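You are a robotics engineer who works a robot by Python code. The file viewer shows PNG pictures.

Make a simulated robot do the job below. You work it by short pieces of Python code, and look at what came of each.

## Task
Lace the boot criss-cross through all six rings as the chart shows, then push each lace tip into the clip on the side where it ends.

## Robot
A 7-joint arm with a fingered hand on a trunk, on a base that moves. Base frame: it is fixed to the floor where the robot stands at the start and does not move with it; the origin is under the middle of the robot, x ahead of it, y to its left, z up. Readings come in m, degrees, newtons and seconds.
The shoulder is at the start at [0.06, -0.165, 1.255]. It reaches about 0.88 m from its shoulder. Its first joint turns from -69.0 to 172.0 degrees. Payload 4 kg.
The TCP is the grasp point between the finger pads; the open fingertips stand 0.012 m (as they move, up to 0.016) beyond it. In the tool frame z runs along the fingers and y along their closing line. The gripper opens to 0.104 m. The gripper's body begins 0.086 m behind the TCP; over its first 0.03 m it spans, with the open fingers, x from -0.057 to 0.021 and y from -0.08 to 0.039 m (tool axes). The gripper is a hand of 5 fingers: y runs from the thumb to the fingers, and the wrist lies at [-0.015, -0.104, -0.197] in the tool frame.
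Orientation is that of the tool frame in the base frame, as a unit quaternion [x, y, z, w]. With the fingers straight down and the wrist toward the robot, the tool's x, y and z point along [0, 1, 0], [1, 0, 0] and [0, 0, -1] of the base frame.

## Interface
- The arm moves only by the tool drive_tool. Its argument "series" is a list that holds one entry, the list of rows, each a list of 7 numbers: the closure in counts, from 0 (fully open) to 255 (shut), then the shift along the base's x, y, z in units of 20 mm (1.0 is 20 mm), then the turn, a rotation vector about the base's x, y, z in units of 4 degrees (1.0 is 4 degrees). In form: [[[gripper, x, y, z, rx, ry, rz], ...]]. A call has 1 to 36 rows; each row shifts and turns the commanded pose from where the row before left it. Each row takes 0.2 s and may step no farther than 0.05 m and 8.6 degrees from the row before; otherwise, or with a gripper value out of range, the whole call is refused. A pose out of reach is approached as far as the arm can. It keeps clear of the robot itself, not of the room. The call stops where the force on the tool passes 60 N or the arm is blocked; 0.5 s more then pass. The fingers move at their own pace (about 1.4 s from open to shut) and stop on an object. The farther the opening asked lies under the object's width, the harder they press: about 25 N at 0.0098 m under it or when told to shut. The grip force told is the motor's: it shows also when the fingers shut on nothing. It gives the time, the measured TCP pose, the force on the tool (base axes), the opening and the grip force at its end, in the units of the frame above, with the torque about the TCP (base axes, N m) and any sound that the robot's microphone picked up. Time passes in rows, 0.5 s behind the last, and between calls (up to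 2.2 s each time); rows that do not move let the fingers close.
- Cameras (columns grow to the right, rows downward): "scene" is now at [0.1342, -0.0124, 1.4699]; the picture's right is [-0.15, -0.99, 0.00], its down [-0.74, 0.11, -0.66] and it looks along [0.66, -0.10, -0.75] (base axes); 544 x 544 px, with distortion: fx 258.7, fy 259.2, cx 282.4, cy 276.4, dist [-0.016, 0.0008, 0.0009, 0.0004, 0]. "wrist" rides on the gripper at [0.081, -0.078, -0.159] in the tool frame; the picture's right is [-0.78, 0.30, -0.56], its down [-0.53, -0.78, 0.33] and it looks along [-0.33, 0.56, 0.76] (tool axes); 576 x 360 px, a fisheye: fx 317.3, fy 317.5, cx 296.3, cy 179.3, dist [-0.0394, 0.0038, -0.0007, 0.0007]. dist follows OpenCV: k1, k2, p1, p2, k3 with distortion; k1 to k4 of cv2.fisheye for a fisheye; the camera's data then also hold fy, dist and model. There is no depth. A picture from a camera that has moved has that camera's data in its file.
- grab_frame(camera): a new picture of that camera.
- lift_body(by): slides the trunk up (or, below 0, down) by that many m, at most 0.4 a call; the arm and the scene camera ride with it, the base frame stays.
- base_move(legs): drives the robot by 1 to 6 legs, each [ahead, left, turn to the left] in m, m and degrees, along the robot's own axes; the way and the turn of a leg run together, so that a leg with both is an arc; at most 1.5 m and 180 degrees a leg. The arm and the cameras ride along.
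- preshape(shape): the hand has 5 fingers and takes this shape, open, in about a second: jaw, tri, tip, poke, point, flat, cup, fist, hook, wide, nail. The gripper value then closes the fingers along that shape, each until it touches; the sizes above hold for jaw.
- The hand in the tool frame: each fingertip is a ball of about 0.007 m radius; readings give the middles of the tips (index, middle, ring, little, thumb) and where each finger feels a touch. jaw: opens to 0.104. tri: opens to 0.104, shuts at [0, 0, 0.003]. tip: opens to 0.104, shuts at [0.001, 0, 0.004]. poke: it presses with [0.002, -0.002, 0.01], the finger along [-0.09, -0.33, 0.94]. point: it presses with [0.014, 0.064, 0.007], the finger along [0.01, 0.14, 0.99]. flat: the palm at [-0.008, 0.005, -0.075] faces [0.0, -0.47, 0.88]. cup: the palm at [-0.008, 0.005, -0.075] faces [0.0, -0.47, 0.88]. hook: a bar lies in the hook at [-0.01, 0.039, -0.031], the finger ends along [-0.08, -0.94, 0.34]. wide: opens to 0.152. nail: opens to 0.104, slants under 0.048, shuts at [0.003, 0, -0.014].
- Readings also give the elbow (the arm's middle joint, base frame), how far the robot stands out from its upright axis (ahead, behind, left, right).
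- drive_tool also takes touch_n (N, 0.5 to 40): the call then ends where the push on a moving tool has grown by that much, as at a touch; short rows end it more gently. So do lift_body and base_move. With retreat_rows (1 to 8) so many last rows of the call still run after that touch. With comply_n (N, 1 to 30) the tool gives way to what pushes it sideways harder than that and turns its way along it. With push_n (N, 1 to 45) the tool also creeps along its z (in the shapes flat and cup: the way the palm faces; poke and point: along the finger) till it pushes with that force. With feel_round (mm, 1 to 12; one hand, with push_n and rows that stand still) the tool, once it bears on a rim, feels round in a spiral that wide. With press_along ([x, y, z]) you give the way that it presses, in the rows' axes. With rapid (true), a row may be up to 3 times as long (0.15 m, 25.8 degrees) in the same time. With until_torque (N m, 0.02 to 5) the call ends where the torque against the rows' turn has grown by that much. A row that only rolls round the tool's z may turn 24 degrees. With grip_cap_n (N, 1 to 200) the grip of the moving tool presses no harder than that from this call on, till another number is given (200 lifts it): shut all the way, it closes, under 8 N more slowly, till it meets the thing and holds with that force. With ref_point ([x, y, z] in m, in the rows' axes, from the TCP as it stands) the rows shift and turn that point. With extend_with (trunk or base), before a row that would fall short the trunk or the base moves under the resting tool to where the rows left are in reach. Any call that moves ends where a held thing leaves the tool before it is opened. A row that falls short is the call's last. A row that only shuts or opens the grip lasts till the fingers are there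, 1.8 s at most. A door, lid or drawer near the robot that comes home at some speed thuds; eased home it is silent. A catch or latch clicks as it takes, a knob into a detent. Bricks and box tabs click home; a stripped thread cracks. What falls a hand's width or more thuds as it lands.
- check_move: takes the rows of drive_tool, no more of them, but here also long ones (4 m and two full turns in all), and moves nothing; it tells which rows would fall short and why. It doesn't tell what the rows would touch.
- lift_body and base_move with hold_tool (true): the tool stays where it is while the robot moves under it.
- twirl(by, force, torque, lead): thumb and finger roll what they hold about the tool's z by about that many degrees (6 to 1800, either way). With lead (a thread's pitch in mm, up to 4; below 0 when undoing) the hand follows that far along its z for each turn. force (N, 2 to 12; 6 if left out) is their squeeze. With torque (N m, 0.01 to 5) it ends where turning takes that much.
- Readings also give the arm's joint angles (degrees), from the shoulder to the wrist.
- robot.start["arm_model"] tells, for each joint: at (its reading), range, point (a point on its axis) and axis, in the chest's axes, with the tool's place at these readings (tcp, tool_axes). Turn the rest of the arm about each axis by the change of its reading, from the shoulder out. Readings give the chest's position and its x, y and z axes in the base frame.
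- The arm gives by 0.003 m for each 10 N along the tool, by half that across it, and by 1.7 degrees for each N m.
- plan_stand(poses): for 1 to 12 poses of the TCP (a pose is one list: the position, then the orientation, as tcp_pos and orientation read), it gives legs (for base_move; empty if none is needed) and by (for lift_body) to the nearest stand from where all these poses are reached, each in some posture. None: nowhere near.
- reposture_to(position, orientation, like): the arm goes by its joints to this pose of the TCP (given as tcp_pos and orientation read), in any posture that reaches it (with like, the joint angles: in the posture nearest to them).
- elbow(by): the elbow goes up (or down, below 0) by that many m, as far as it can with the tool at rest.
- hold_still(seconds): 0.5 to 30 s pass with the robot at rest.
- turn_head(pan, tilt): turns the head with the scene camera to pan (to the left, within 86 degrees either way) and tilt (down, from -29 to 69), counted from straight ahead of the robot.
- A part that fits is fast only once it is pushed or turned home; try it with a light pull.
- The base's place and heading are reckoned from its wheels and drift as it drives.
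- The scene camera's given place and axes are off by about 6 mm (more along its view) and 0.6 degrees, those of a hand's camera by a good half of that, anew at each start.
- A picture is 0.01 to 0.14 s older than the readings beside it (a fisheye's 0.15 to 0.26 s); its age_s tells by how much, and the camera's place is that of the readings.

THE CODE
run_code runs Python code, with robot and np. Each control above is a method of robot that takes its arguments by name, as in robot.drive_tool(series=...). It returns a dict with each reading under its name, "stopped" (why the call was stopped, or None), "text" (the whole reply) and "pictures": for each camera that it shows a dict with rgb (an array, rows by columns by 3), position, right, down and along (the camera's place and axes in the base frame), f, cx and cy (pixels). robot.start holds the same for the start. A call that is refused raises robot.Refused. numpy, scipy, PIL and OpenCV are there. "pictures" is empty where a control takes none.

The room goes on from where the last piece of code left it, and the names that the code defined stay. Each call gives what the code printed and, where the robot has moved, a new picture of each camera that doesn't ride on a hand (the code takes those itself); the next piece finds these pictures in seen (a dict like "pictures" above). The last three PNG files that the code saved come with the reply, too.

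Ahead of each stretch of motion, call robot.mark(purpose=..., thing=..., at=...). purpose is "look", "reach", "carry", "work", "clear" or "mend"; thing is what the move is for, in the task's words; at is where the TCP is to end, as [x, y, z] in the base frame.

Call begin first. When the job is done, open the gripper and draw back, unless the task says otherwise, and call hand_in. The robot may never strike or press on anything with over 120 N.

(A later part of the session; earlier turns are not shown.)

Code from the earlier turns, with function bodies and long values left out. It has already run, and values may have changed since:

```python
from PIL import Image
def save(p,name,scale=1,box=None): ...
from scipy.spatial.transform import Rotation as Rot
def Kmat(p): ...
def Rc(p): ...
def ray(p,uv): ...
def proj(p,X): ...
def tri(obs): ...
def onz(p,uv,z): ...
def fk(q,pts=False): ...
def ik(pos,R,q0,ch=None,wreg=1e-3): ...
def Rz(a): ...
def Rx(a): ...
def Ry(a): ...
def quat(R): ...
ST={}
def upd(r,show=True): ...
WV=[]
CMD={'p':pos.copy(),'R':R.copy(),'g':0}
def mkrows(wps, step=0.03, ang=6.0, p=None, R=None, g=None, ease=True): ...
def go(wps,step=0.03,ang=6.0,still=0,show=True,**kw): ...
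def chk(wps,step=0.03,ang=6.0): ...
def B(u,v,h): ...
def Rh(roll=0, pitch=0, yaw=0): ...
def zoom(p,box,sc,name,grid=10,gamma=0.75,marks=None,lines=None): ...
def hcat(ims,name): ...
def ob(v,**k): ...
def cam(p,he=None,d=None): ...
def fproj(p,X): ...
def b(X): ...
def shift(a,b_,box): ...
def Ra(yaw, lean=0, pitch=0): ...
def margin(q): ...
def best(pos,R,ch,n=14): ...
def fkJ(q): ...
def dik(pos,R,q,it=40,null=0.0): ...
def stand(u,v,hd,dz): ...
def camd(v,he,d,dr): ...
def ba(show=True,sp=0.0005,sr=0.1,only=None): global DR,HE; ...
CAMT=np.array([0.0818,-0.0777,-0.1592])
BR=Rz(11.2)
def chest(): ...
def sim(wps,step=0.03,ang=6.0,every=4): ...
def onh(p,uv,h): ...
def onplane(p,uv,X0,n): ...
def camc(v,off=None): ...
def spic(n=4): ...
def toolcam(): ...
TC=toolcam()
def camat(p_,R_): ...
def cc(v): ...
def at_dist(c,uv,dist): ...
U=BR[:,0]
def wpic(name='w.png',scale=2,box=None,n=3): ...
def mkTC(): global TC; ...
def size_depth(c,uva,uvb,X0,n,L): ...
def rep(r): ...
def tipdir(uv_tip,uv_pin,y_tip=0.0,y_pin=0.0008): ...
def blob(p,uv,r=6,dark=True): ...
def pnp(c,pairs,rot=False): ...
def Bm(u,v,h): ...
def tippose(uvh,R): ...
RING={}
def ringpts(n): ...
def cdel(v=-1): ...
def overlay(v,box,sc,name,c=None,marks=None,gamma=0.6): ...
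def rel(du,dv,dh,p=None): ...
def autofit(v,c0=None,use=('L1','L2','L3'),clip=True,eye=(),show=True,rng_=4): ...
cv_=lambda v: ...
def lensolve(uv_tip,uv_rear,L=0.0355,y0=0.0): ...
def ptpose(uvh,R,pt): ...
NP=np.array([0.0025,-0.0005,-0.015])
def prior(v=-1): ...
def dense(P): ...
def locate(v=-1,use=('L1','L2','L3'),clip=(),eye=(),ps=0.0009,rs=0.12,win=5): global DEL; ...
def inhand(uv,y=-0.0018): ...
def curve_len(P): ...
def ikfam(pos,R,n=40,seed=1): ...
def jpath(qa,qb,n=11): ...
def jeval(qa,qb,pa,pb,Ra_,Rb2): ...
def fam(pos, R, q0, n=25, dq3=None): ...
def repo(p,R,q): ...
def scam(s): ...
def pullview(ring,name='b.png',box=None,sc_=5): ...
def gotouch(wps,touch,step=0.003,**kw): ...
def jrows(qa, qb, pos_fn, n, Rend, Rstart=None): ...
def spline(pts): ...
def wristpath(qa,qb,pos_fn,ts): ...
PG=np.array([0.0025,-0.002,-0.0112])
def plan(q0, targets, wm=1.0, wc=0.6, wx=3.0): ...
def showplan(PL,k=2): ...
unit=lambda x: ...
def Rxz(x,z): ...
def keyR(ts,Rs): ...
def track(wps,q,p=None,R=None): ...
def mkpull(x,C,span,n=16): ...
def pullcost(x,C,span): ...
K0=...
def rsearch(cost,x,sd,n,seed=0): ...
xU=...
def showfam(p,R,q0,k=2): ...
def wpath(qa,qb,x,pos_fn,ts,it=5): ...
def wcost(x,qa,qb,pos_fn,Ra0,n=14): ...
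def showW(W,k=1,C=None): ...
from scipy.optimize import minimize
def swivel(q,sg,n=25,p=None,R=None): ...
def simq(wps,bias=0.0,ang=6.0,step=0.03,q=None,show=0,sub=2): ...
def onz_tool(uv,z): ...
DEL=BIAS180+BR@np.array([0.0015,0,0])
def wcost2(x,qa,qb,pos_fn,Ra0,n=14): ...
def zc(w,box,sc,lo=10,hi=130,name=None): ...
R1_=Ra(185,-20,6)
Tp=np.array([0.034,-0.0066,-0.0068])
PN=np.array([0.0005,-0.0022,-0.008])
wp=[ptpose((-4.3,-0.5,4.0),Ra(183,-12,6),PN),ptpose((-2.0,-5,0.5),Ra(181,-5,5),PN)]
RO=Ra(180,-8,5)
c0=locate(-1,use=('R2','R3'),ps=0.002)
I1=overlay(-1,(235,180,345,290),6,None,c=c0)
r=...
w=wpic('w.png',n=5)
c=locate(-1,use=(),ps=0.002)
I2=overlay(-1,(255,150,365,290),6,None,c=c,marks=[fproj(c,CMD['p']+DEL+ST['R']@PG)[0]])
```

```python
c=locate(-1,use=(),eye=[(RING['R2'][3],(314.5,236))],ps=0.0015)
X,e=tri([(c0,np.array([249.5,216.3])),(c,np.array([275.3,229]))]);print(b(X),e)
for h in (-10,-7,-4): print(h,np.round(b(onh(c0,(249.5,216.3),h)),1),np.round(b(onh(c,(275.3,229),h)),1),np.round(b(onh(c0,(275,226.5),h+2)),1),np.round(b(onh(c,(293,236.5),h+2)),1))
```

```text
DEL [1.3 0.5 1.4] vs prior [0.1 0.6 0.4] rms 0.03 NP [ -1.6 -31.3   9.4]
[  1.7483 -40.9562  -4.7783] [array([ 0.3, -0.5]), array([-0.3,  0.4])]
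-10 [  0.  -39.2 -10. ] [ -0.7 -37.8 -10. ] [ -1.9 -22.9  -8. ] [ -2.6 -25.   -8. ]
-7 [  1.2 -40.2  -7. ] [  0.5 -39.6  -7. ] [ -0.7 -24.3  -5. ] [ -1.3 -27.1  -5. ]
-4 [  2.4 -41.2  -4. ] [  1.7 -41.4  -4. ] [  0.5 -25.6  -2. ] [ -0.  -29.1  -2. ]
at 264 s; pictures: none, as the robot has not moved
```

```python
RO=Ra(184,-8,4)
r=go([ptpose((-0.3,-29.3,0),RO,PG)],step=0.003)
r=gotouch([ptpose((-0.3,-29.0,-6.0),RO,PG)],2.6,step=0.0015);rep(r)
w=wpic(None,n=5);c=locate(-1,use=(),ps=0.002)
overlay(-1,(255,180,365,290),9,'a.png',c=c,marks=[fproj(c,CMD['p']+DEL+ST['R']@PG)[0]],gamma=0.5)
print(b(CMD['p']+DEL+ST['R']@PG))
```

```text
t 265.1 stop None p [0.7312, -0.0798, 0.9755] F [-0.4, -1.0, 2.1] w 0.0136 g 0.0 q [81.9, 47.6, -114.7, 60.6, -68.7, 92.5, 1.9] elb [0.548, -0.1564, 1.3355]
  err mm [ 0.1 -0.9  1.2] deg [ 0.62 -0.26  0.33]
t 266.6 stop stopped in row 5: the force on the tool changed by as much as was asked; the commanded pose now lies on the row's line, as far along as the tool got p [0.7315, -0.0801, 0.9715] F [1.3, -3.0, 1.6] w 0.0133 g 0.0 q [81.6, 47.6, -114.6, 60.6, -68.7, 92.2, 2.1] elb [0.5512, -0.1543, 1.3335]
    moment: [0.05, 0.01, -0.11]
    width: 0.0133
    grasp_force: 0.0
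    fingertips: [[0.0037, 0.0144, -0.0141], [-0.0086, -0.0036, -0.0479], [-0.0251, -0.0068, -0.0564], [-0.0368, -0.0077, -0.0616], [0.0031, -0.0142, -0.0144]]
    touch: [-, -, -, -, [-0.0053, -0.0352, -0.0174]]
WV 98 given-cmd [1.2 0.5 2.1]
DEL [ 0.1 -0.3  2.1] vs prior [0. 0. 0.] rms 0.00 NP [ -3.3 -30.6   0.3]
[ -1.5366 -29.9606  -3.3795]
at 267 s; pictures: scene, a.png
```

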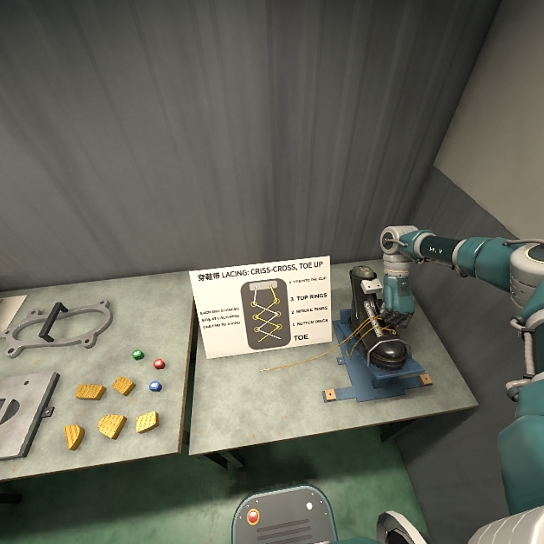

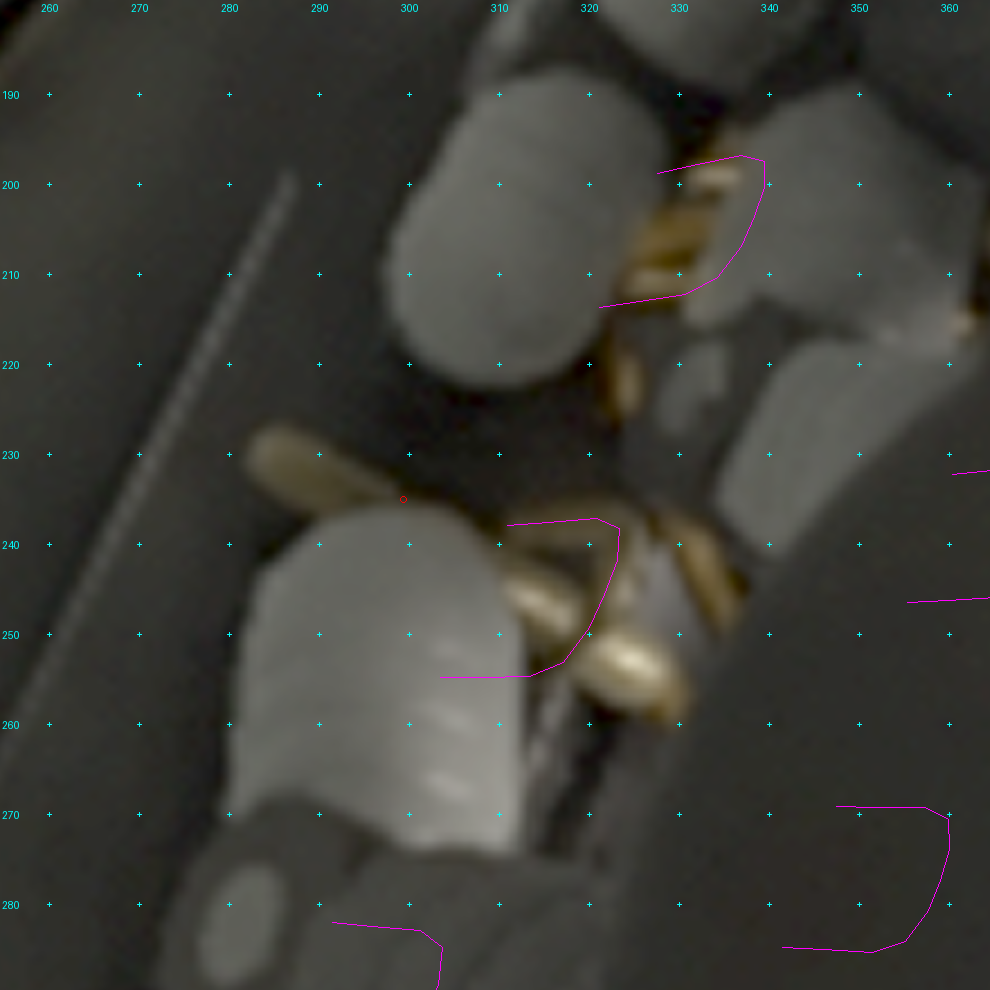

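```python
if Rot.from_matrix(CMD['R']@ST['R'].T).magnitude()>0.012: CMD['R']=ST['R'].copy()
r=go([(rel(0.8,-1.5,-0.6),None,None),(None,None,255)],still=3,grip_cap_n=3);rep(r)
w=wpic(None);I1=overlay(-1,(260,190,350,290),6,None,gamma=0.5)
if 'touch:' in r['text']:
    robot.mark(purpose='work',thing='lace, pulled through the middle right ring',at=Bm(100,-120,400).tolist())
    r=go([(rel(0,-3,1.5),None,None),(rel(0.5,-14,3),None,None)],step=0.004,still=2);rep(r)
    w=wpic(None);I2=overlay(-1,(260,190,350,290),6,None,gamma=0.5);hcat([I1,I2],'a.png')
else: I1.save('a.png')
s=spic(4);zoom(s,(320,280,420,380),9,'b.png',gamma=0.7,grid=10)
```

```text
t 268.6 stop None p [0.7322, -0.0803, 0.9716] F [0.3, -1.3, 0.6] w 0.0002 g 3.0 q [81.4, 47.2, -114.6, 59.9, -68.6, 92.3, 1.6] elb [0.5511, -0.1548, 1.3301]
  err mm [ 0.1 -0.3  1.9] deg [ 0.71 -0.31  0.08]
    mean force: [0.47, -1.43, 0.88]
    moment: [0.0, 0.0, -0.03]
    width: 0.0002
    grasp_force: 3.0
    fingertips: [[0.0046, 0.0042, -0.0136], [-0.008, -0.0036, -0.0525], [-0.0247, -0.0059, -0.0597], [-0.0363, -0.0066, -0.0663], [0.0025, -0.0102, -0.0142]]
    touch: [[0.0026, -0.001, -0.0083], [-0.0097, 0.0281, -0.0238], -, -, [0.004, -0.0046, -0.0096]]
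WV 99 given-cmd [1.6 1.9 1.7]
t 269.9 stop None p [0.7369, -0.0942, 0.9746] F [0.4, -0.3, -0.3] w 0.0002 g 3.1 q [81.4, 47.6, -114.5, 57.9, -69.0, 93.1, -0.7] elb [0.5488, -0.1566, 1.3338]
  err mm [ 1.5 -0.6  1.9] deg [ 0.62 -0.24  0.08]
    mean force: [0.07, 0.27, -0.47]
    moment: [0.01, 0.02, 0.03]
    width: 0.0002
    grasp_force: 3.1
    fingertips: [[0.0046, 0.0042, -0.0136], [-0.008, -0.0036, -0.0525], [-0.0247, -0.0059, -0.0597], [-0.0363, -0.0066, -0.0663], [0.0025, -0.0102, -0.0142]]
    touch: [[0.0016, -0.0008, -0.008], -, -, -, [0.0015, -0.0044, -0.0091]]
WV 100 given-cmd [1.9 0.1 2.2]
at 270 s; pictures: scene, a.png, b.png
```

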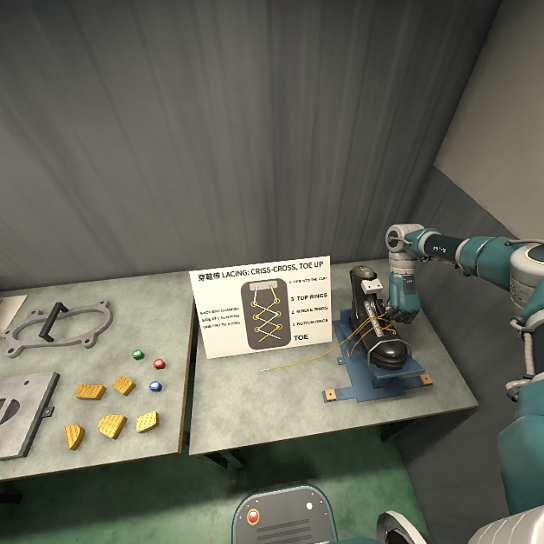

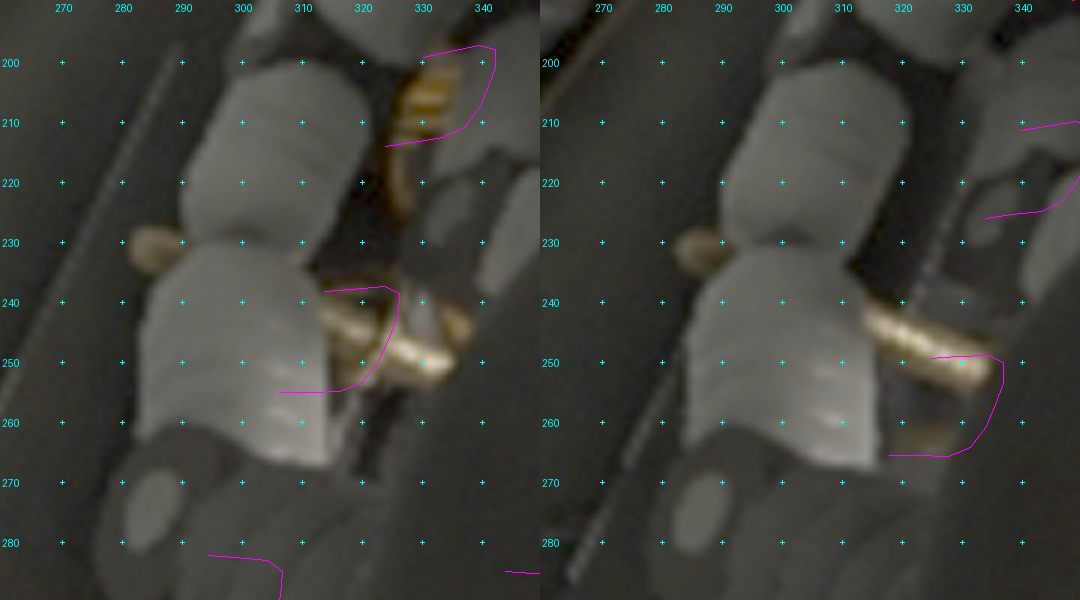

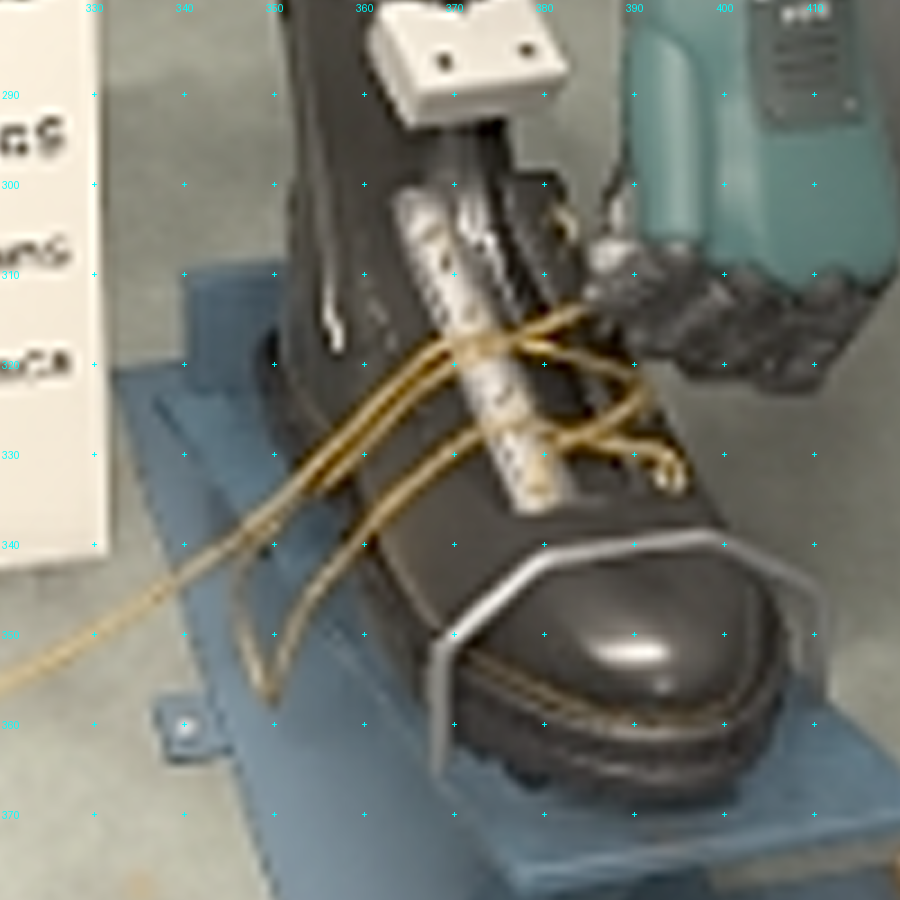

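```python
cs=scam(s)
for uv in [(373,327),(369,330),(365,334),(361,338.5),(357,343),(353,349),(350,356)]:
    print(uv,[np.round(b(onplane(cs,uv,Bm(u0,0,0),U)),0) for u0 in (-30,-36)])
Image.fromarray((255*(WV[55]['rgb']/255.)**0.6).astype(np.uint8)[60:360,0:260]).resize((1040,1200),Image.BICUBIC).save('a.png')
zoom(WV[56],(160,20,350,330),4,'b.png',gamma=0.55,grid=20)
zoom(WV[89],(0,120,260,360),4,'c.png',gamma=0.5,grid=20)
```

```text
(373, 327) [array([-30.,  27., -10.]), array([-36.,  32.,   1.])]
(369, 330) [array([-30.,  35., -25.]), array([-36.,  40., -13.])]
(365, 334) [array([-30.,  41., -45.]), array([-36.,  46., -33.])]
(361, 338.5) [array([-30.,  47., -70.]), array([-36.,  52., -58.])]
(357, 343) [array([-30.,  54., -96.]), array([-36.,  59., -83.])]
(353, 349) [array([ -30.,   58., -135.]), array([ -36.,   63., -121.])]
(350, 356) [array([ -30.,   58., -185.]), array([ -36.,   63., -170.])]
at 270 s; pictures: a.png, b.png, c.png
```

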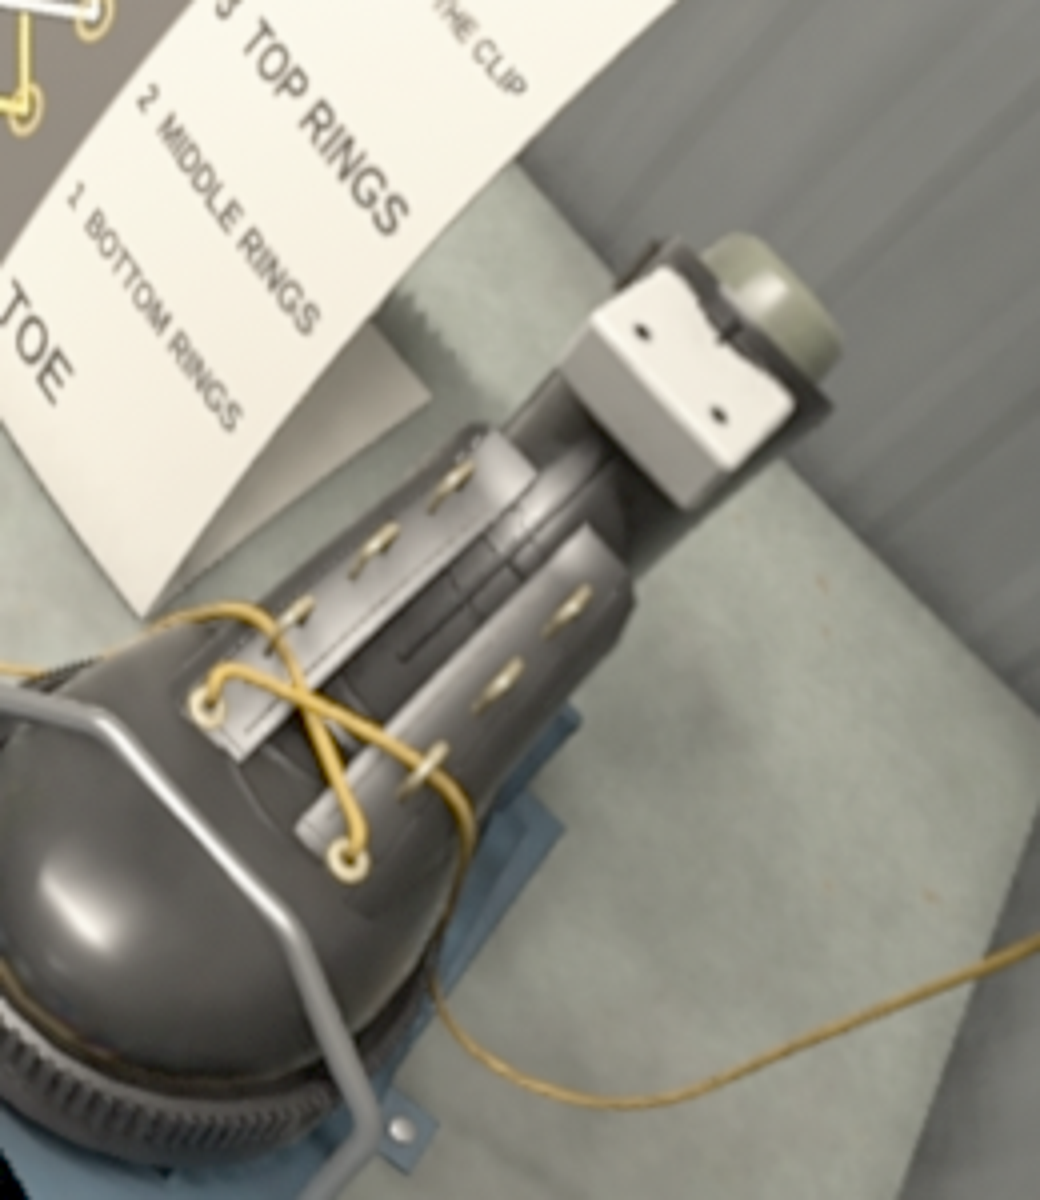

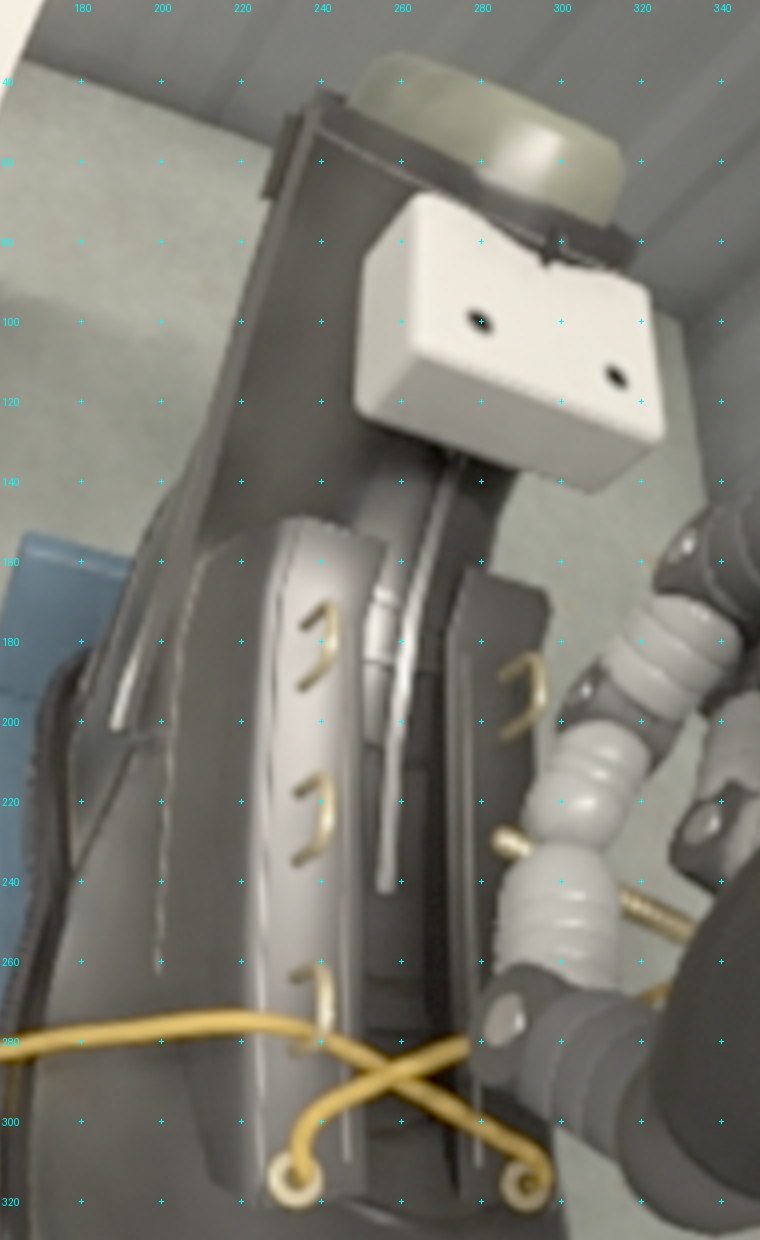

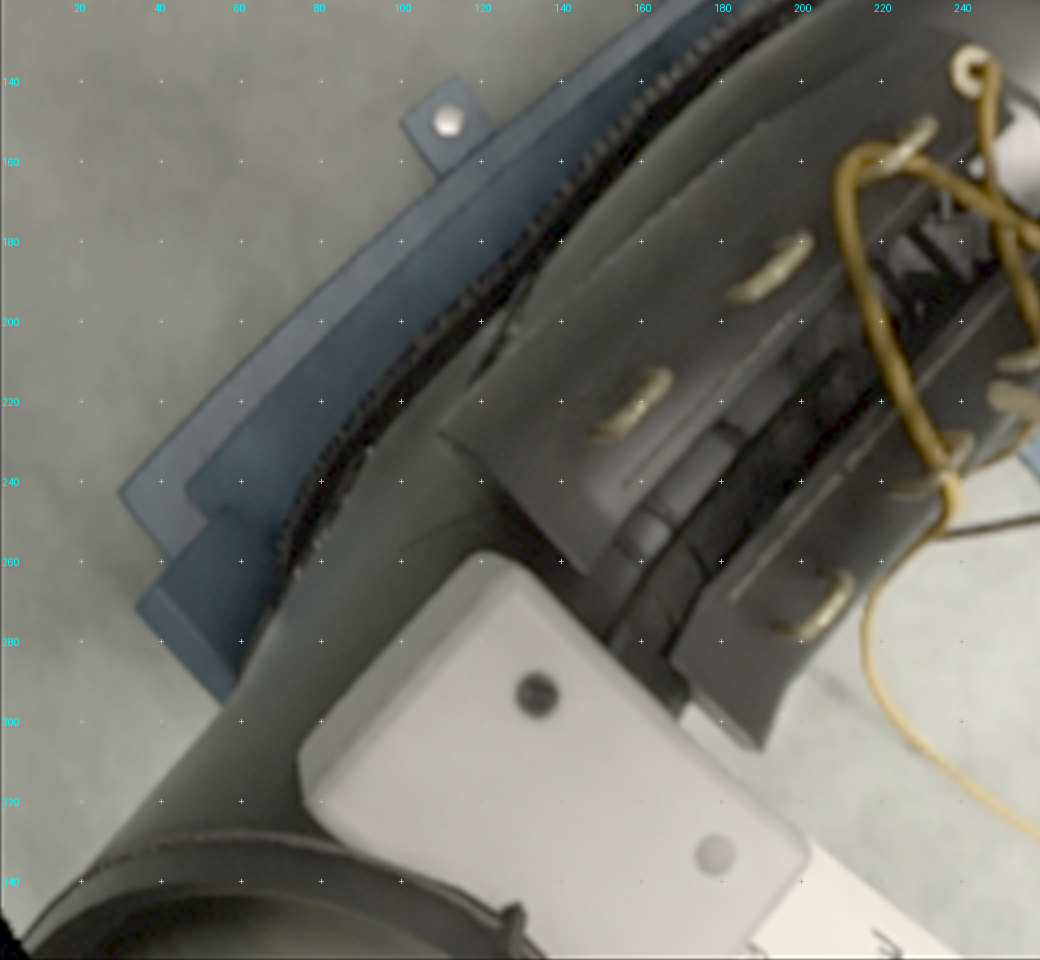

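```python
c55,c56,c89=WV[55]['c'],WV[56]['c'],WV[89]['c']
def T55(x,y): return np.array([x/4-0.4,y/4+60-0.4])
obs={'top front L':[(c55,T55(590,320)),(c56,(263,108.5)),(c89,(202.5,333))],
'top front R':[(c55,T55(727,474)),(c56,(326,129)),(c89,(127,259.5))],
'bot front R':[(c55,T55(685,507)),(c56,(308,143))],
'bot front L':[(c55,T55(557,360)),(c56,(249,122))],
'top back R':[(c55,T55(797,402)),(c56,(322,91)),(c89,(77,320))],
'top back L':[(c55,T55(668,267)),(c56,(265,68))],
'stay end L in':[(c55,T55(538,470)),(c56,(255.5,155.5)),(c89,(167,283.5))],
'stay end R in':[(c55,T55(588,522)),(c56,(277,161.5)),(c89,(146,262.5))],
'stay end R out':[(c55,T55(628,570)),(c56,(296.5,167.5))]}
for k,v in obs.items():
    X,e=tri([(c_,np.array(u_,float)) for c_,u_ in v]);print(k,np.round(b(X),1),np.round(np.abs(e).max(),1))
for nm,uv,xs in [('thumb IP pin',(286,276),(0.008,0.011,0.014)),('index DIP pin',(305,193),(0.009,0.012,0.015)),('index PIP pin',(331,158),(0.010,0.013,0.016))]:
    print(nm,[np.round(onplane(TC,uv,np.array([x,0,0]),np.array([1.,0,0]))*1000) for x in xs])
zoom(WV[88],(260,100,460,350),5,'a.png',gamma=0.45,grid=20)
```

```text
top front L [62.2 24.  39.4] 1.4
top front R [ 62.  -24.7  40.1] 1.8
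bot front R [ 62.2 -23.1  21.7] 0.1
bot front L [62.6 24.5 22.5] 0.7
top back R [ 97.2 -24.2  42.4] 0.5
top back L [98.  23.7 40.6] 0.2
stay end L in [52.1  8.9  2.6] 1.3
stay end R in [52.3 -8.6  3. ] 0.8
stay end R out [ 50.2 -23.7   4.7] 0.1
thumb IP pin [array([  8., -32., -22.]), array([ 11., -33., -27.]), array([ 14., -35., -32.])]
index DIP pin [array([  9.,  23., -13.]), array([ 12.,  19., -19.]), array([ 15.,  15., -25.])]
index PIP pin [array([ 10.,  41., -32.]), array([ 13.,  36., -38.]), array([ 16.,  32., -43.])]
at 270 s; pictures: a.png
```

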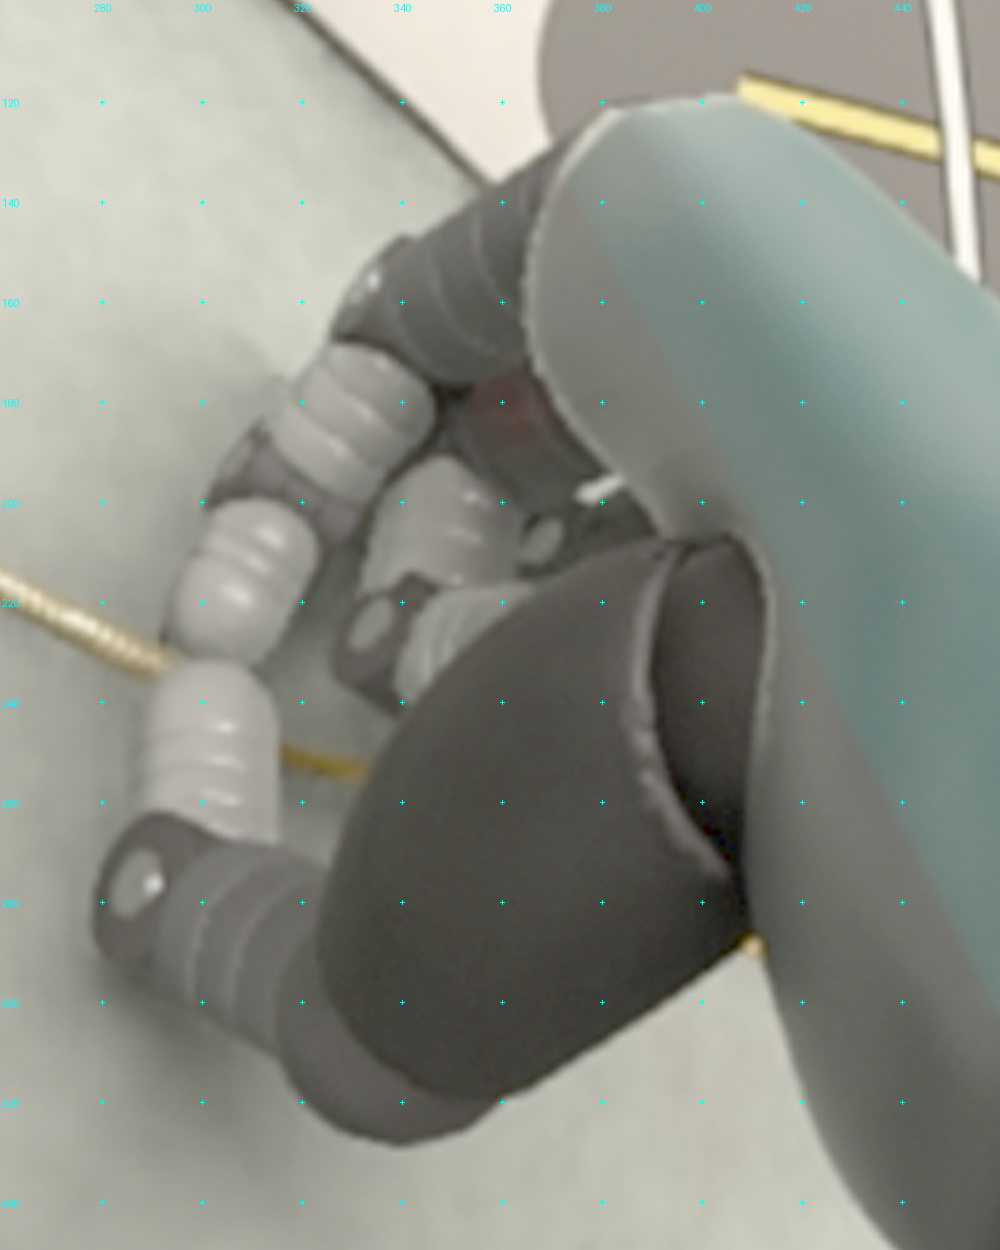

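```python
C2R=Bm(0,-20,0);o,Rb_=chest()
p0=CMD['p'].copy();R0_=CMD['R'].copy()
print(np.round(xU,1),[np.round(K.T@BR,2).tolist() for K in K0])
pstart=rel(0,-22,4);Rs_=Ra(182,0,6)
pe=C2R+unit(Bm(70,-115,400)-C2R)*0.40
pf=spline([pstart,Bm(5,-100,40),Bm(25,-120,150),Bm(50,-118,280),pe])
q0,e,_=dik(Rb_.T@(pstart-o),Rb_.T@Rs_,ST['q'],40)
def upcost(x,n=12,ret=False):
    qb=q0.copy();qb[[2,4,5,6]]=x[:4]
    W=wpath(q0,qb,x[4:],pf,np.linspace(0,1,n+1)[1:],4);c=0;qp=q0;Rp=Rs_
    for t,(p,R,q,P) in zip(np.linspace(0,1,n+1)[1:],W):
        al=np.degrees(np.arccos(np.clip(R[:,0]@unit(p-C2R),-1,1)))
        c+=max(0,al-30)**2*0.05+max(0,22-margin(q))**2*0.2+np.linalg.norm(p-pf(t))*3000
        c+=max(0,-210-b(p+R@CAMT)[1])**2*0.01+max(0,-170-b(P[5])[1])**2*0.01
        c+=np.sum((q-qp)**2)*0.002+np.degrees(Rot.from_matrix(R@Rp.T).magnitude())**2*0.004;qp=q;Rp=R
    return c
res=minimize(upcost,np.r_[-102,-125,80,5,np.zeros(8)],method='L-BFGS-B',options=dict(maxiter=35,eps=0.05));print(res.fun,np.round(res.x))
qb=q0.copy();qb[[2,4,5,6]]=res.x[:4];WU=wpath(q0,qb,res.x[4:],pf,np.linspace(0,1,21)[1:]);showW(WU,1,C2R)
```

```text
[  20.3 -178.3   81.8 -174.7  128.5 -126.8   22.7   17.6   -1.2   10.5   33.7  -19.5    6.    13.7  -33.7] [[[0.03, -0.75, 0.66], [-0.77, -0.43, -0.46], [0.63, -0.5, -0.59]], [[0.12, -0.45, 0.88], [-0.05, -0.89, -0.45], [0.99, 0.01, -0.13]], [[0.17, -0.19, 0.97], [0.47, -0.85, -0.25], [0.87, 0.5, -0.05]]]
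5.261152596768024 [-118. -120.   93.    1.   -4.  -11.    1.    7.   -8.  -12.    1.    7.]
0 [  0 -77   6] [  86   51 -117   65  -78   91    8] x [ 0.08 -1.    0.06] z [ 0.13 -0.05 -0.99] cam [  62 -144  178] wr [ 76 -44 214] span 0.057
1 [  2 -89  22] [  88   52 -118   68  -82   91    9] x [ 0.11 -0.99  0.11] z [ 0.16 -0.09 -0.98] cam [  62 -145  200] wr [ 71 -42 230] span 0.073
2 [   5 -100   40] [  91   54 -119   72  -86   92   10] x [ 0.15 -0.97  0.17] z [ 0.2  -0.13 -0.97] cam [  60 -144  222] wr [ 64 -40 247] span 0.089
3 [   8 -108   58] [  94   56 -119   76  -90   92   11] x [ 0.19 -0.96  0.22] z [ 0.25 -0.17 -0.95] cam [  58 -141  244] wr [ 56 -36 265] span 0.106
4 [  11 -113   78] [  97   58 -120   80  -94   92   12] x [ 0.22 -0.94  0.27] z [ 0.3  -0.2  -0.93] cam [  54 -137  267] wr [ 46 -31 283] span 0.122
5 [  15 -117   98] [ 100   60 -121   85  -97   92   12] x [ 0.25 -0.92  0.31] z [ 0.35 -0.22 -0.91] cam [  50 -131  289] wr [ 36 -25 301] span 0.138
6 [  19 -119  119] [ 103   62 -121   89 -101   92   13] x [ 0.28 -0.89  0.36] z [ 0.41 -0.23 -0.88] cam [  45 -124  312] wr [ 25 -19 319] span 0.155
7 [  23 -120  139] [ 107   63 -122   93 -104   93   13] x [ 0.3  -0.86  0.41] z [ 0.46 -0.24 -0.85] cam [  39 -117  334] wr [ 14 -13 336] span 0.173
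8 [  27 -120  160] [ 110   65 -123   96 -107   93   13] x [ 0.32 -0.83  0.45] z [ 0.52 -0.25 -0.82] cam [  33 -111  355] wr [  4  -7 352] span 0.191
9 [  31 -120  181] [ 113   66 -124   99 -110   93   13] x [ 0.33 -0.81  0.49] z [ 0.57 -0.25 -0.79] cam [  26 -105  375] wr [ -6  -3 368] span 0.209
10 [  35 -120  201] [ 116   67 -125  101 -112   93   12] x [ 0.33 -0.78  0.53] z [ 0.61 -0.25 -0.75] cam [  20 -100  395] wr [-16   0 383] span 0.227
11 [  39 -120  221] [ 119   69 -125  103 -115   93   12] x [ 0.33 -0.76  0.56] z [ 0.65 -0.25 -0.71] cam [ 15 -96 413] wr [-24   3 397] span 0.246
12 [  43 -120  242] [ 122   70 -125  105 -116   93   11] x [ 0.32 -0.74  0.59] z [ 0.69 -0.24 -0.68] cam [  9 -93 432] wr [-31   5 412] span 0.265
13 [  47 -119  262] [ 124   70 -125  106 -118   93   10] x [ 0.32 -0.72  0.61] z [ 0.73 -0.23 -0.65] cam [  4 -91 450] wr [-38   6 427] span 0.284
14 [  50 -118  282] [ 126   71 -124  107 -119   93    9] x [ 0.31 -0.71  0.63] z [ 0.76 -0.22 -0.61] cam [  0 -89 468] wr [-44   6 443] span 0.303
15 [  54 -117  302] [ 128   72 -123  108 -119   93    8] x [ 0.3  -0.7   0.65] z [ 0.79 -0.21 -0.58] cam [ -5 -88 486] wr [-49   6 459] span 0.322
16 [  57 -116  322] [ 129   72 -122  108 -120   93    6] x [ 0.29 -0.69  0.66] z [ 0.81 -0.19 -0.55] cam [ -8 -87 504] wr [-54   5 475] span 0.341
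17 [  61 -114  343] [ 131   73 -121  108 -120   93    5] x [ 0.28 -0.68  0.67] z [ 0.83 -0.18 -0.53] cam [-11 -87 522] wr [-58   5 491] span 0.361
18 [  64 -113  363] [ 132   73 -119  108 -120   93    3] x [ 0.28 -0.67  0.69] z [ 0.85 -0.16 -0.5 ] cam [-14 -86 540] wr [-61   5 507] span 0.380
19 [  67 -111  384] [ 133   72 -118  107 -120   93    1] x [ 0.27 -0.66  0.7 ] z [ 0.87 -0.15 -0.47] cam [-17 -85 558] wr [-64   4 523] span 0.400
at 270 s; pictures: none, as the robot has not moved
```

```python
wps=[(rel(0,-8,1),None,None,0.006),(pstart,Rs_,None,0.01)]+[(p,R,None) for p,R,q,P in WU[:18]]
q,em,Q=simq(wps,1);print(np.round(q),em,min(margin(x) for x in Q))
ck=robot.check_move(series=[mkrows(wps)[0][:36]])['text'];print(len(mkrows(wps)[0]),ck[:100])
if ck.startswith('every row'):
    robot.mark(purpose='work',thing='lace, pulled through the middle right ring',at=WU[-1][0].tolist())
    r=go(wps,still=2);rep(r)
    s=spic(4);zoom(s,(335,280,425,370),10,'b.png',gamma=0.7,grid=10)
    print('span',np.linalg.norm(ST['p']+ST['R']@PN-C2R))
```

```text
[ 120.   74. -107.  108. -122.   96.    3.] 7.734613904623009e-09 18.75520096185872
22 every row is in reach
fingertips at the last pose, as now bent (base frame): [[0.801, -0.159, 1.34],
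t 274.8 stop None p [0.8105, -0.152, 1.3313] F [0.6, 0.2, -0.5] w 0.0002 g 2.8 q [125.9, 73.5, -113.8, 108.0, -120.6, 95.0, 2.9] elb [0.428, -0.2667, 1.4362]
  err mm [-0.3  1.1  1.8] deg [0.23 0.06 0.33]
    mean force: [0.35, -0.09, 0.48]
    moment: [0.01, 0.03, 0.02]
    width: 0.0002
    grasp_force: 2.8
    fingertips: [[0.0046, 0.0042, -0.0136], [-0.008, -0.0036, -0.0525], [-0.0247, -0.0059, -0.0597], [-0.0363, -0.0066, -0.0663], [0.0024, -0.0092, -0.0147]]
    touch: [[0.002, -0.0014, -0.008], -, -, -, [0.0022, -0.0046, -0.0089]]
span 0.36602860426929146
at 275 s; pictures: scene, b.png
```

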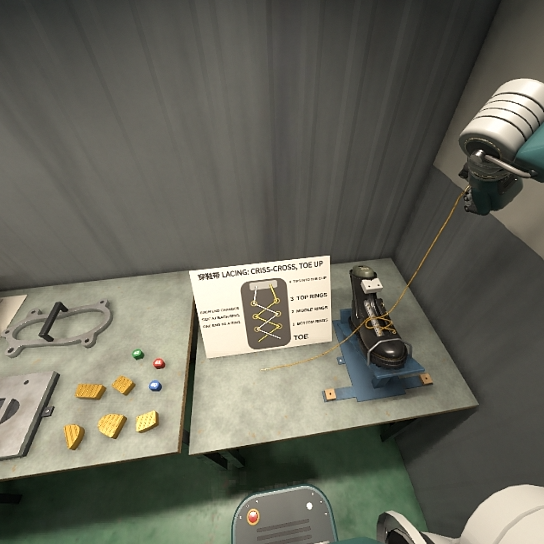

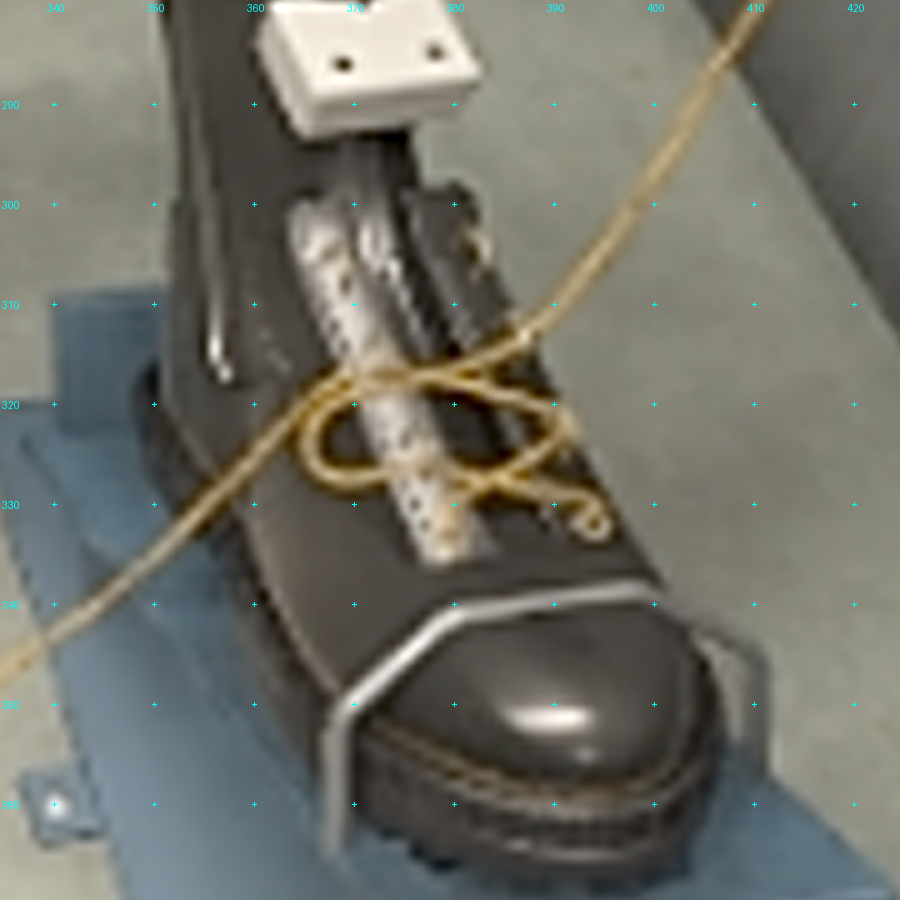

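```python
d=unit(WU[-1][0]-C2R)
r=go([(WU[18][0],WU[18][1],None),(WU[19][0]+d*0.008,WU[19][1],None)],step=0.015,still=2);rep(r)
s=spic(4);zoom(s,(350,295,410,345),14,'b.png',gamma=0.7,grid=10)
print('span',np.linalg.norm(ST['p']+ST['R']@PN-C2R))
```

```text
t 276.4 stop None p [0.8197, -0.151, 1.3784] F [0.0, -0.4, 0.3] w 0.0002 g 3.5 q [130.2, 72.4, -112.9, 106.0, -119.8, 94.4, -0.9] elb [0.4284, -0.262, 1.4487]
  err mm [ 1.4 -0.6  0.4] deg [-0.05  0.38  0.3 ]
    mean force: [-0.04, -0.06, -0.19]
    moment: [0.05, 0.02, -0.03]
    width: 0.0002
    grasp_force: 3.5
    fingertips: [[0.0046, 0.0042, -0.0136], [-0.008, -0.0036, -0.0525], [-0.0247, -0.0059, -0.0597], [-0.0363, -0.0066, -0.0663], [0.0024, -0.0092, -0.0147]]
    touch: [[0.0028, -0.0002, -0.008], -, -, -, [0.0019, -0.0042, -0.0084]]
span 0.41250175135629363
at 277 s; pictures: scene, b.png
```

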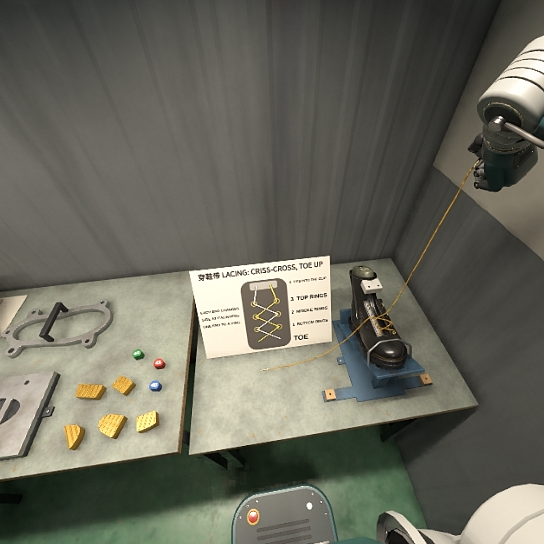

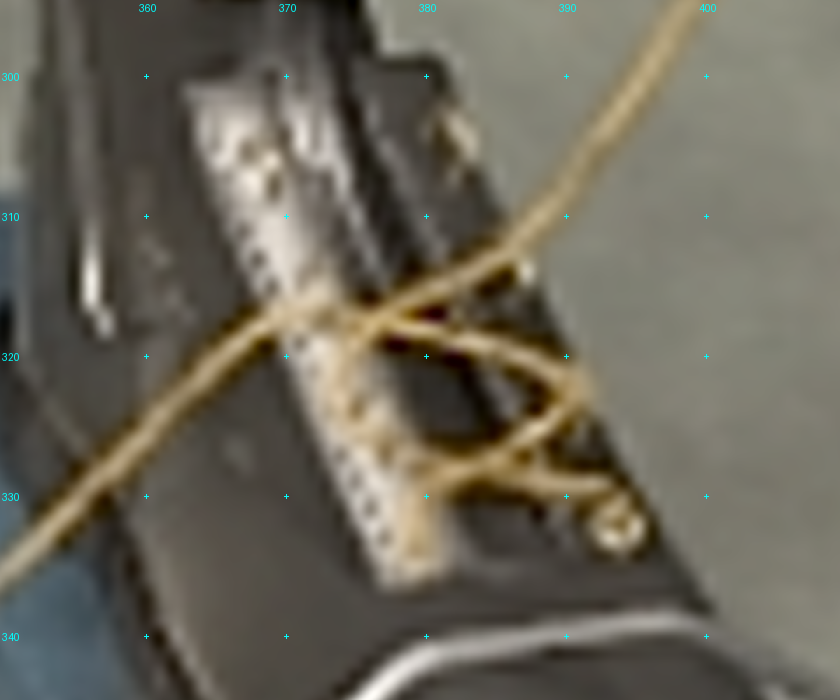

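```python
pe=CMD['p']+d*0.012
r=gotouch([(pe,None,None)],1.5,step=0.004);rep(r)
s=spic(4);zoom(s,(350,295,410,345),14,'b.png',gamma=0.7,grid=10)
print('span',np.linalg.norm(ST['p']+ST['R']@PN-C2R))
w=wpic(None);zoom(w,(260,205,350,270),10,'a.png',gamma=0.6)
zoom(s,(440,110,544,220),9,'c.png',gamma=0.6,grid=10)
```

```text
t 277.7 stop None p [0.8214, -0.153, 1.3912] F [0.4, 0.0, -0.4] w 0.0002 g 2.8 q [130.8, 71.8, -112.1, 104.5, -119.2, 95.1, -2.6] elb [0.4259, -0.2602, 1.4522]
    moment: [-0.03, -0.03, 0.01]
    width: 0.0002
    grasp_force: 2.8
    fingertips: [[0.0046, 0.0042, -0.0136], [-0.008, -0.0036, -0.0525], [-0.0247, -0.0059, -0.0597], [-0.0363, -0.0066, -0.0663], [0.0024, -0.0092, -0.0147]]
    touch: [[0.0007, -0.001, -0.0083], -, -, -, [0.0019, -0.004, -0.0081]]
span 0.4255162671578535
WV 101 given-cmd [ 1.2 -0.2  0.9]
at 278 s; pictures: scene, b.png, a.png, c.png
```

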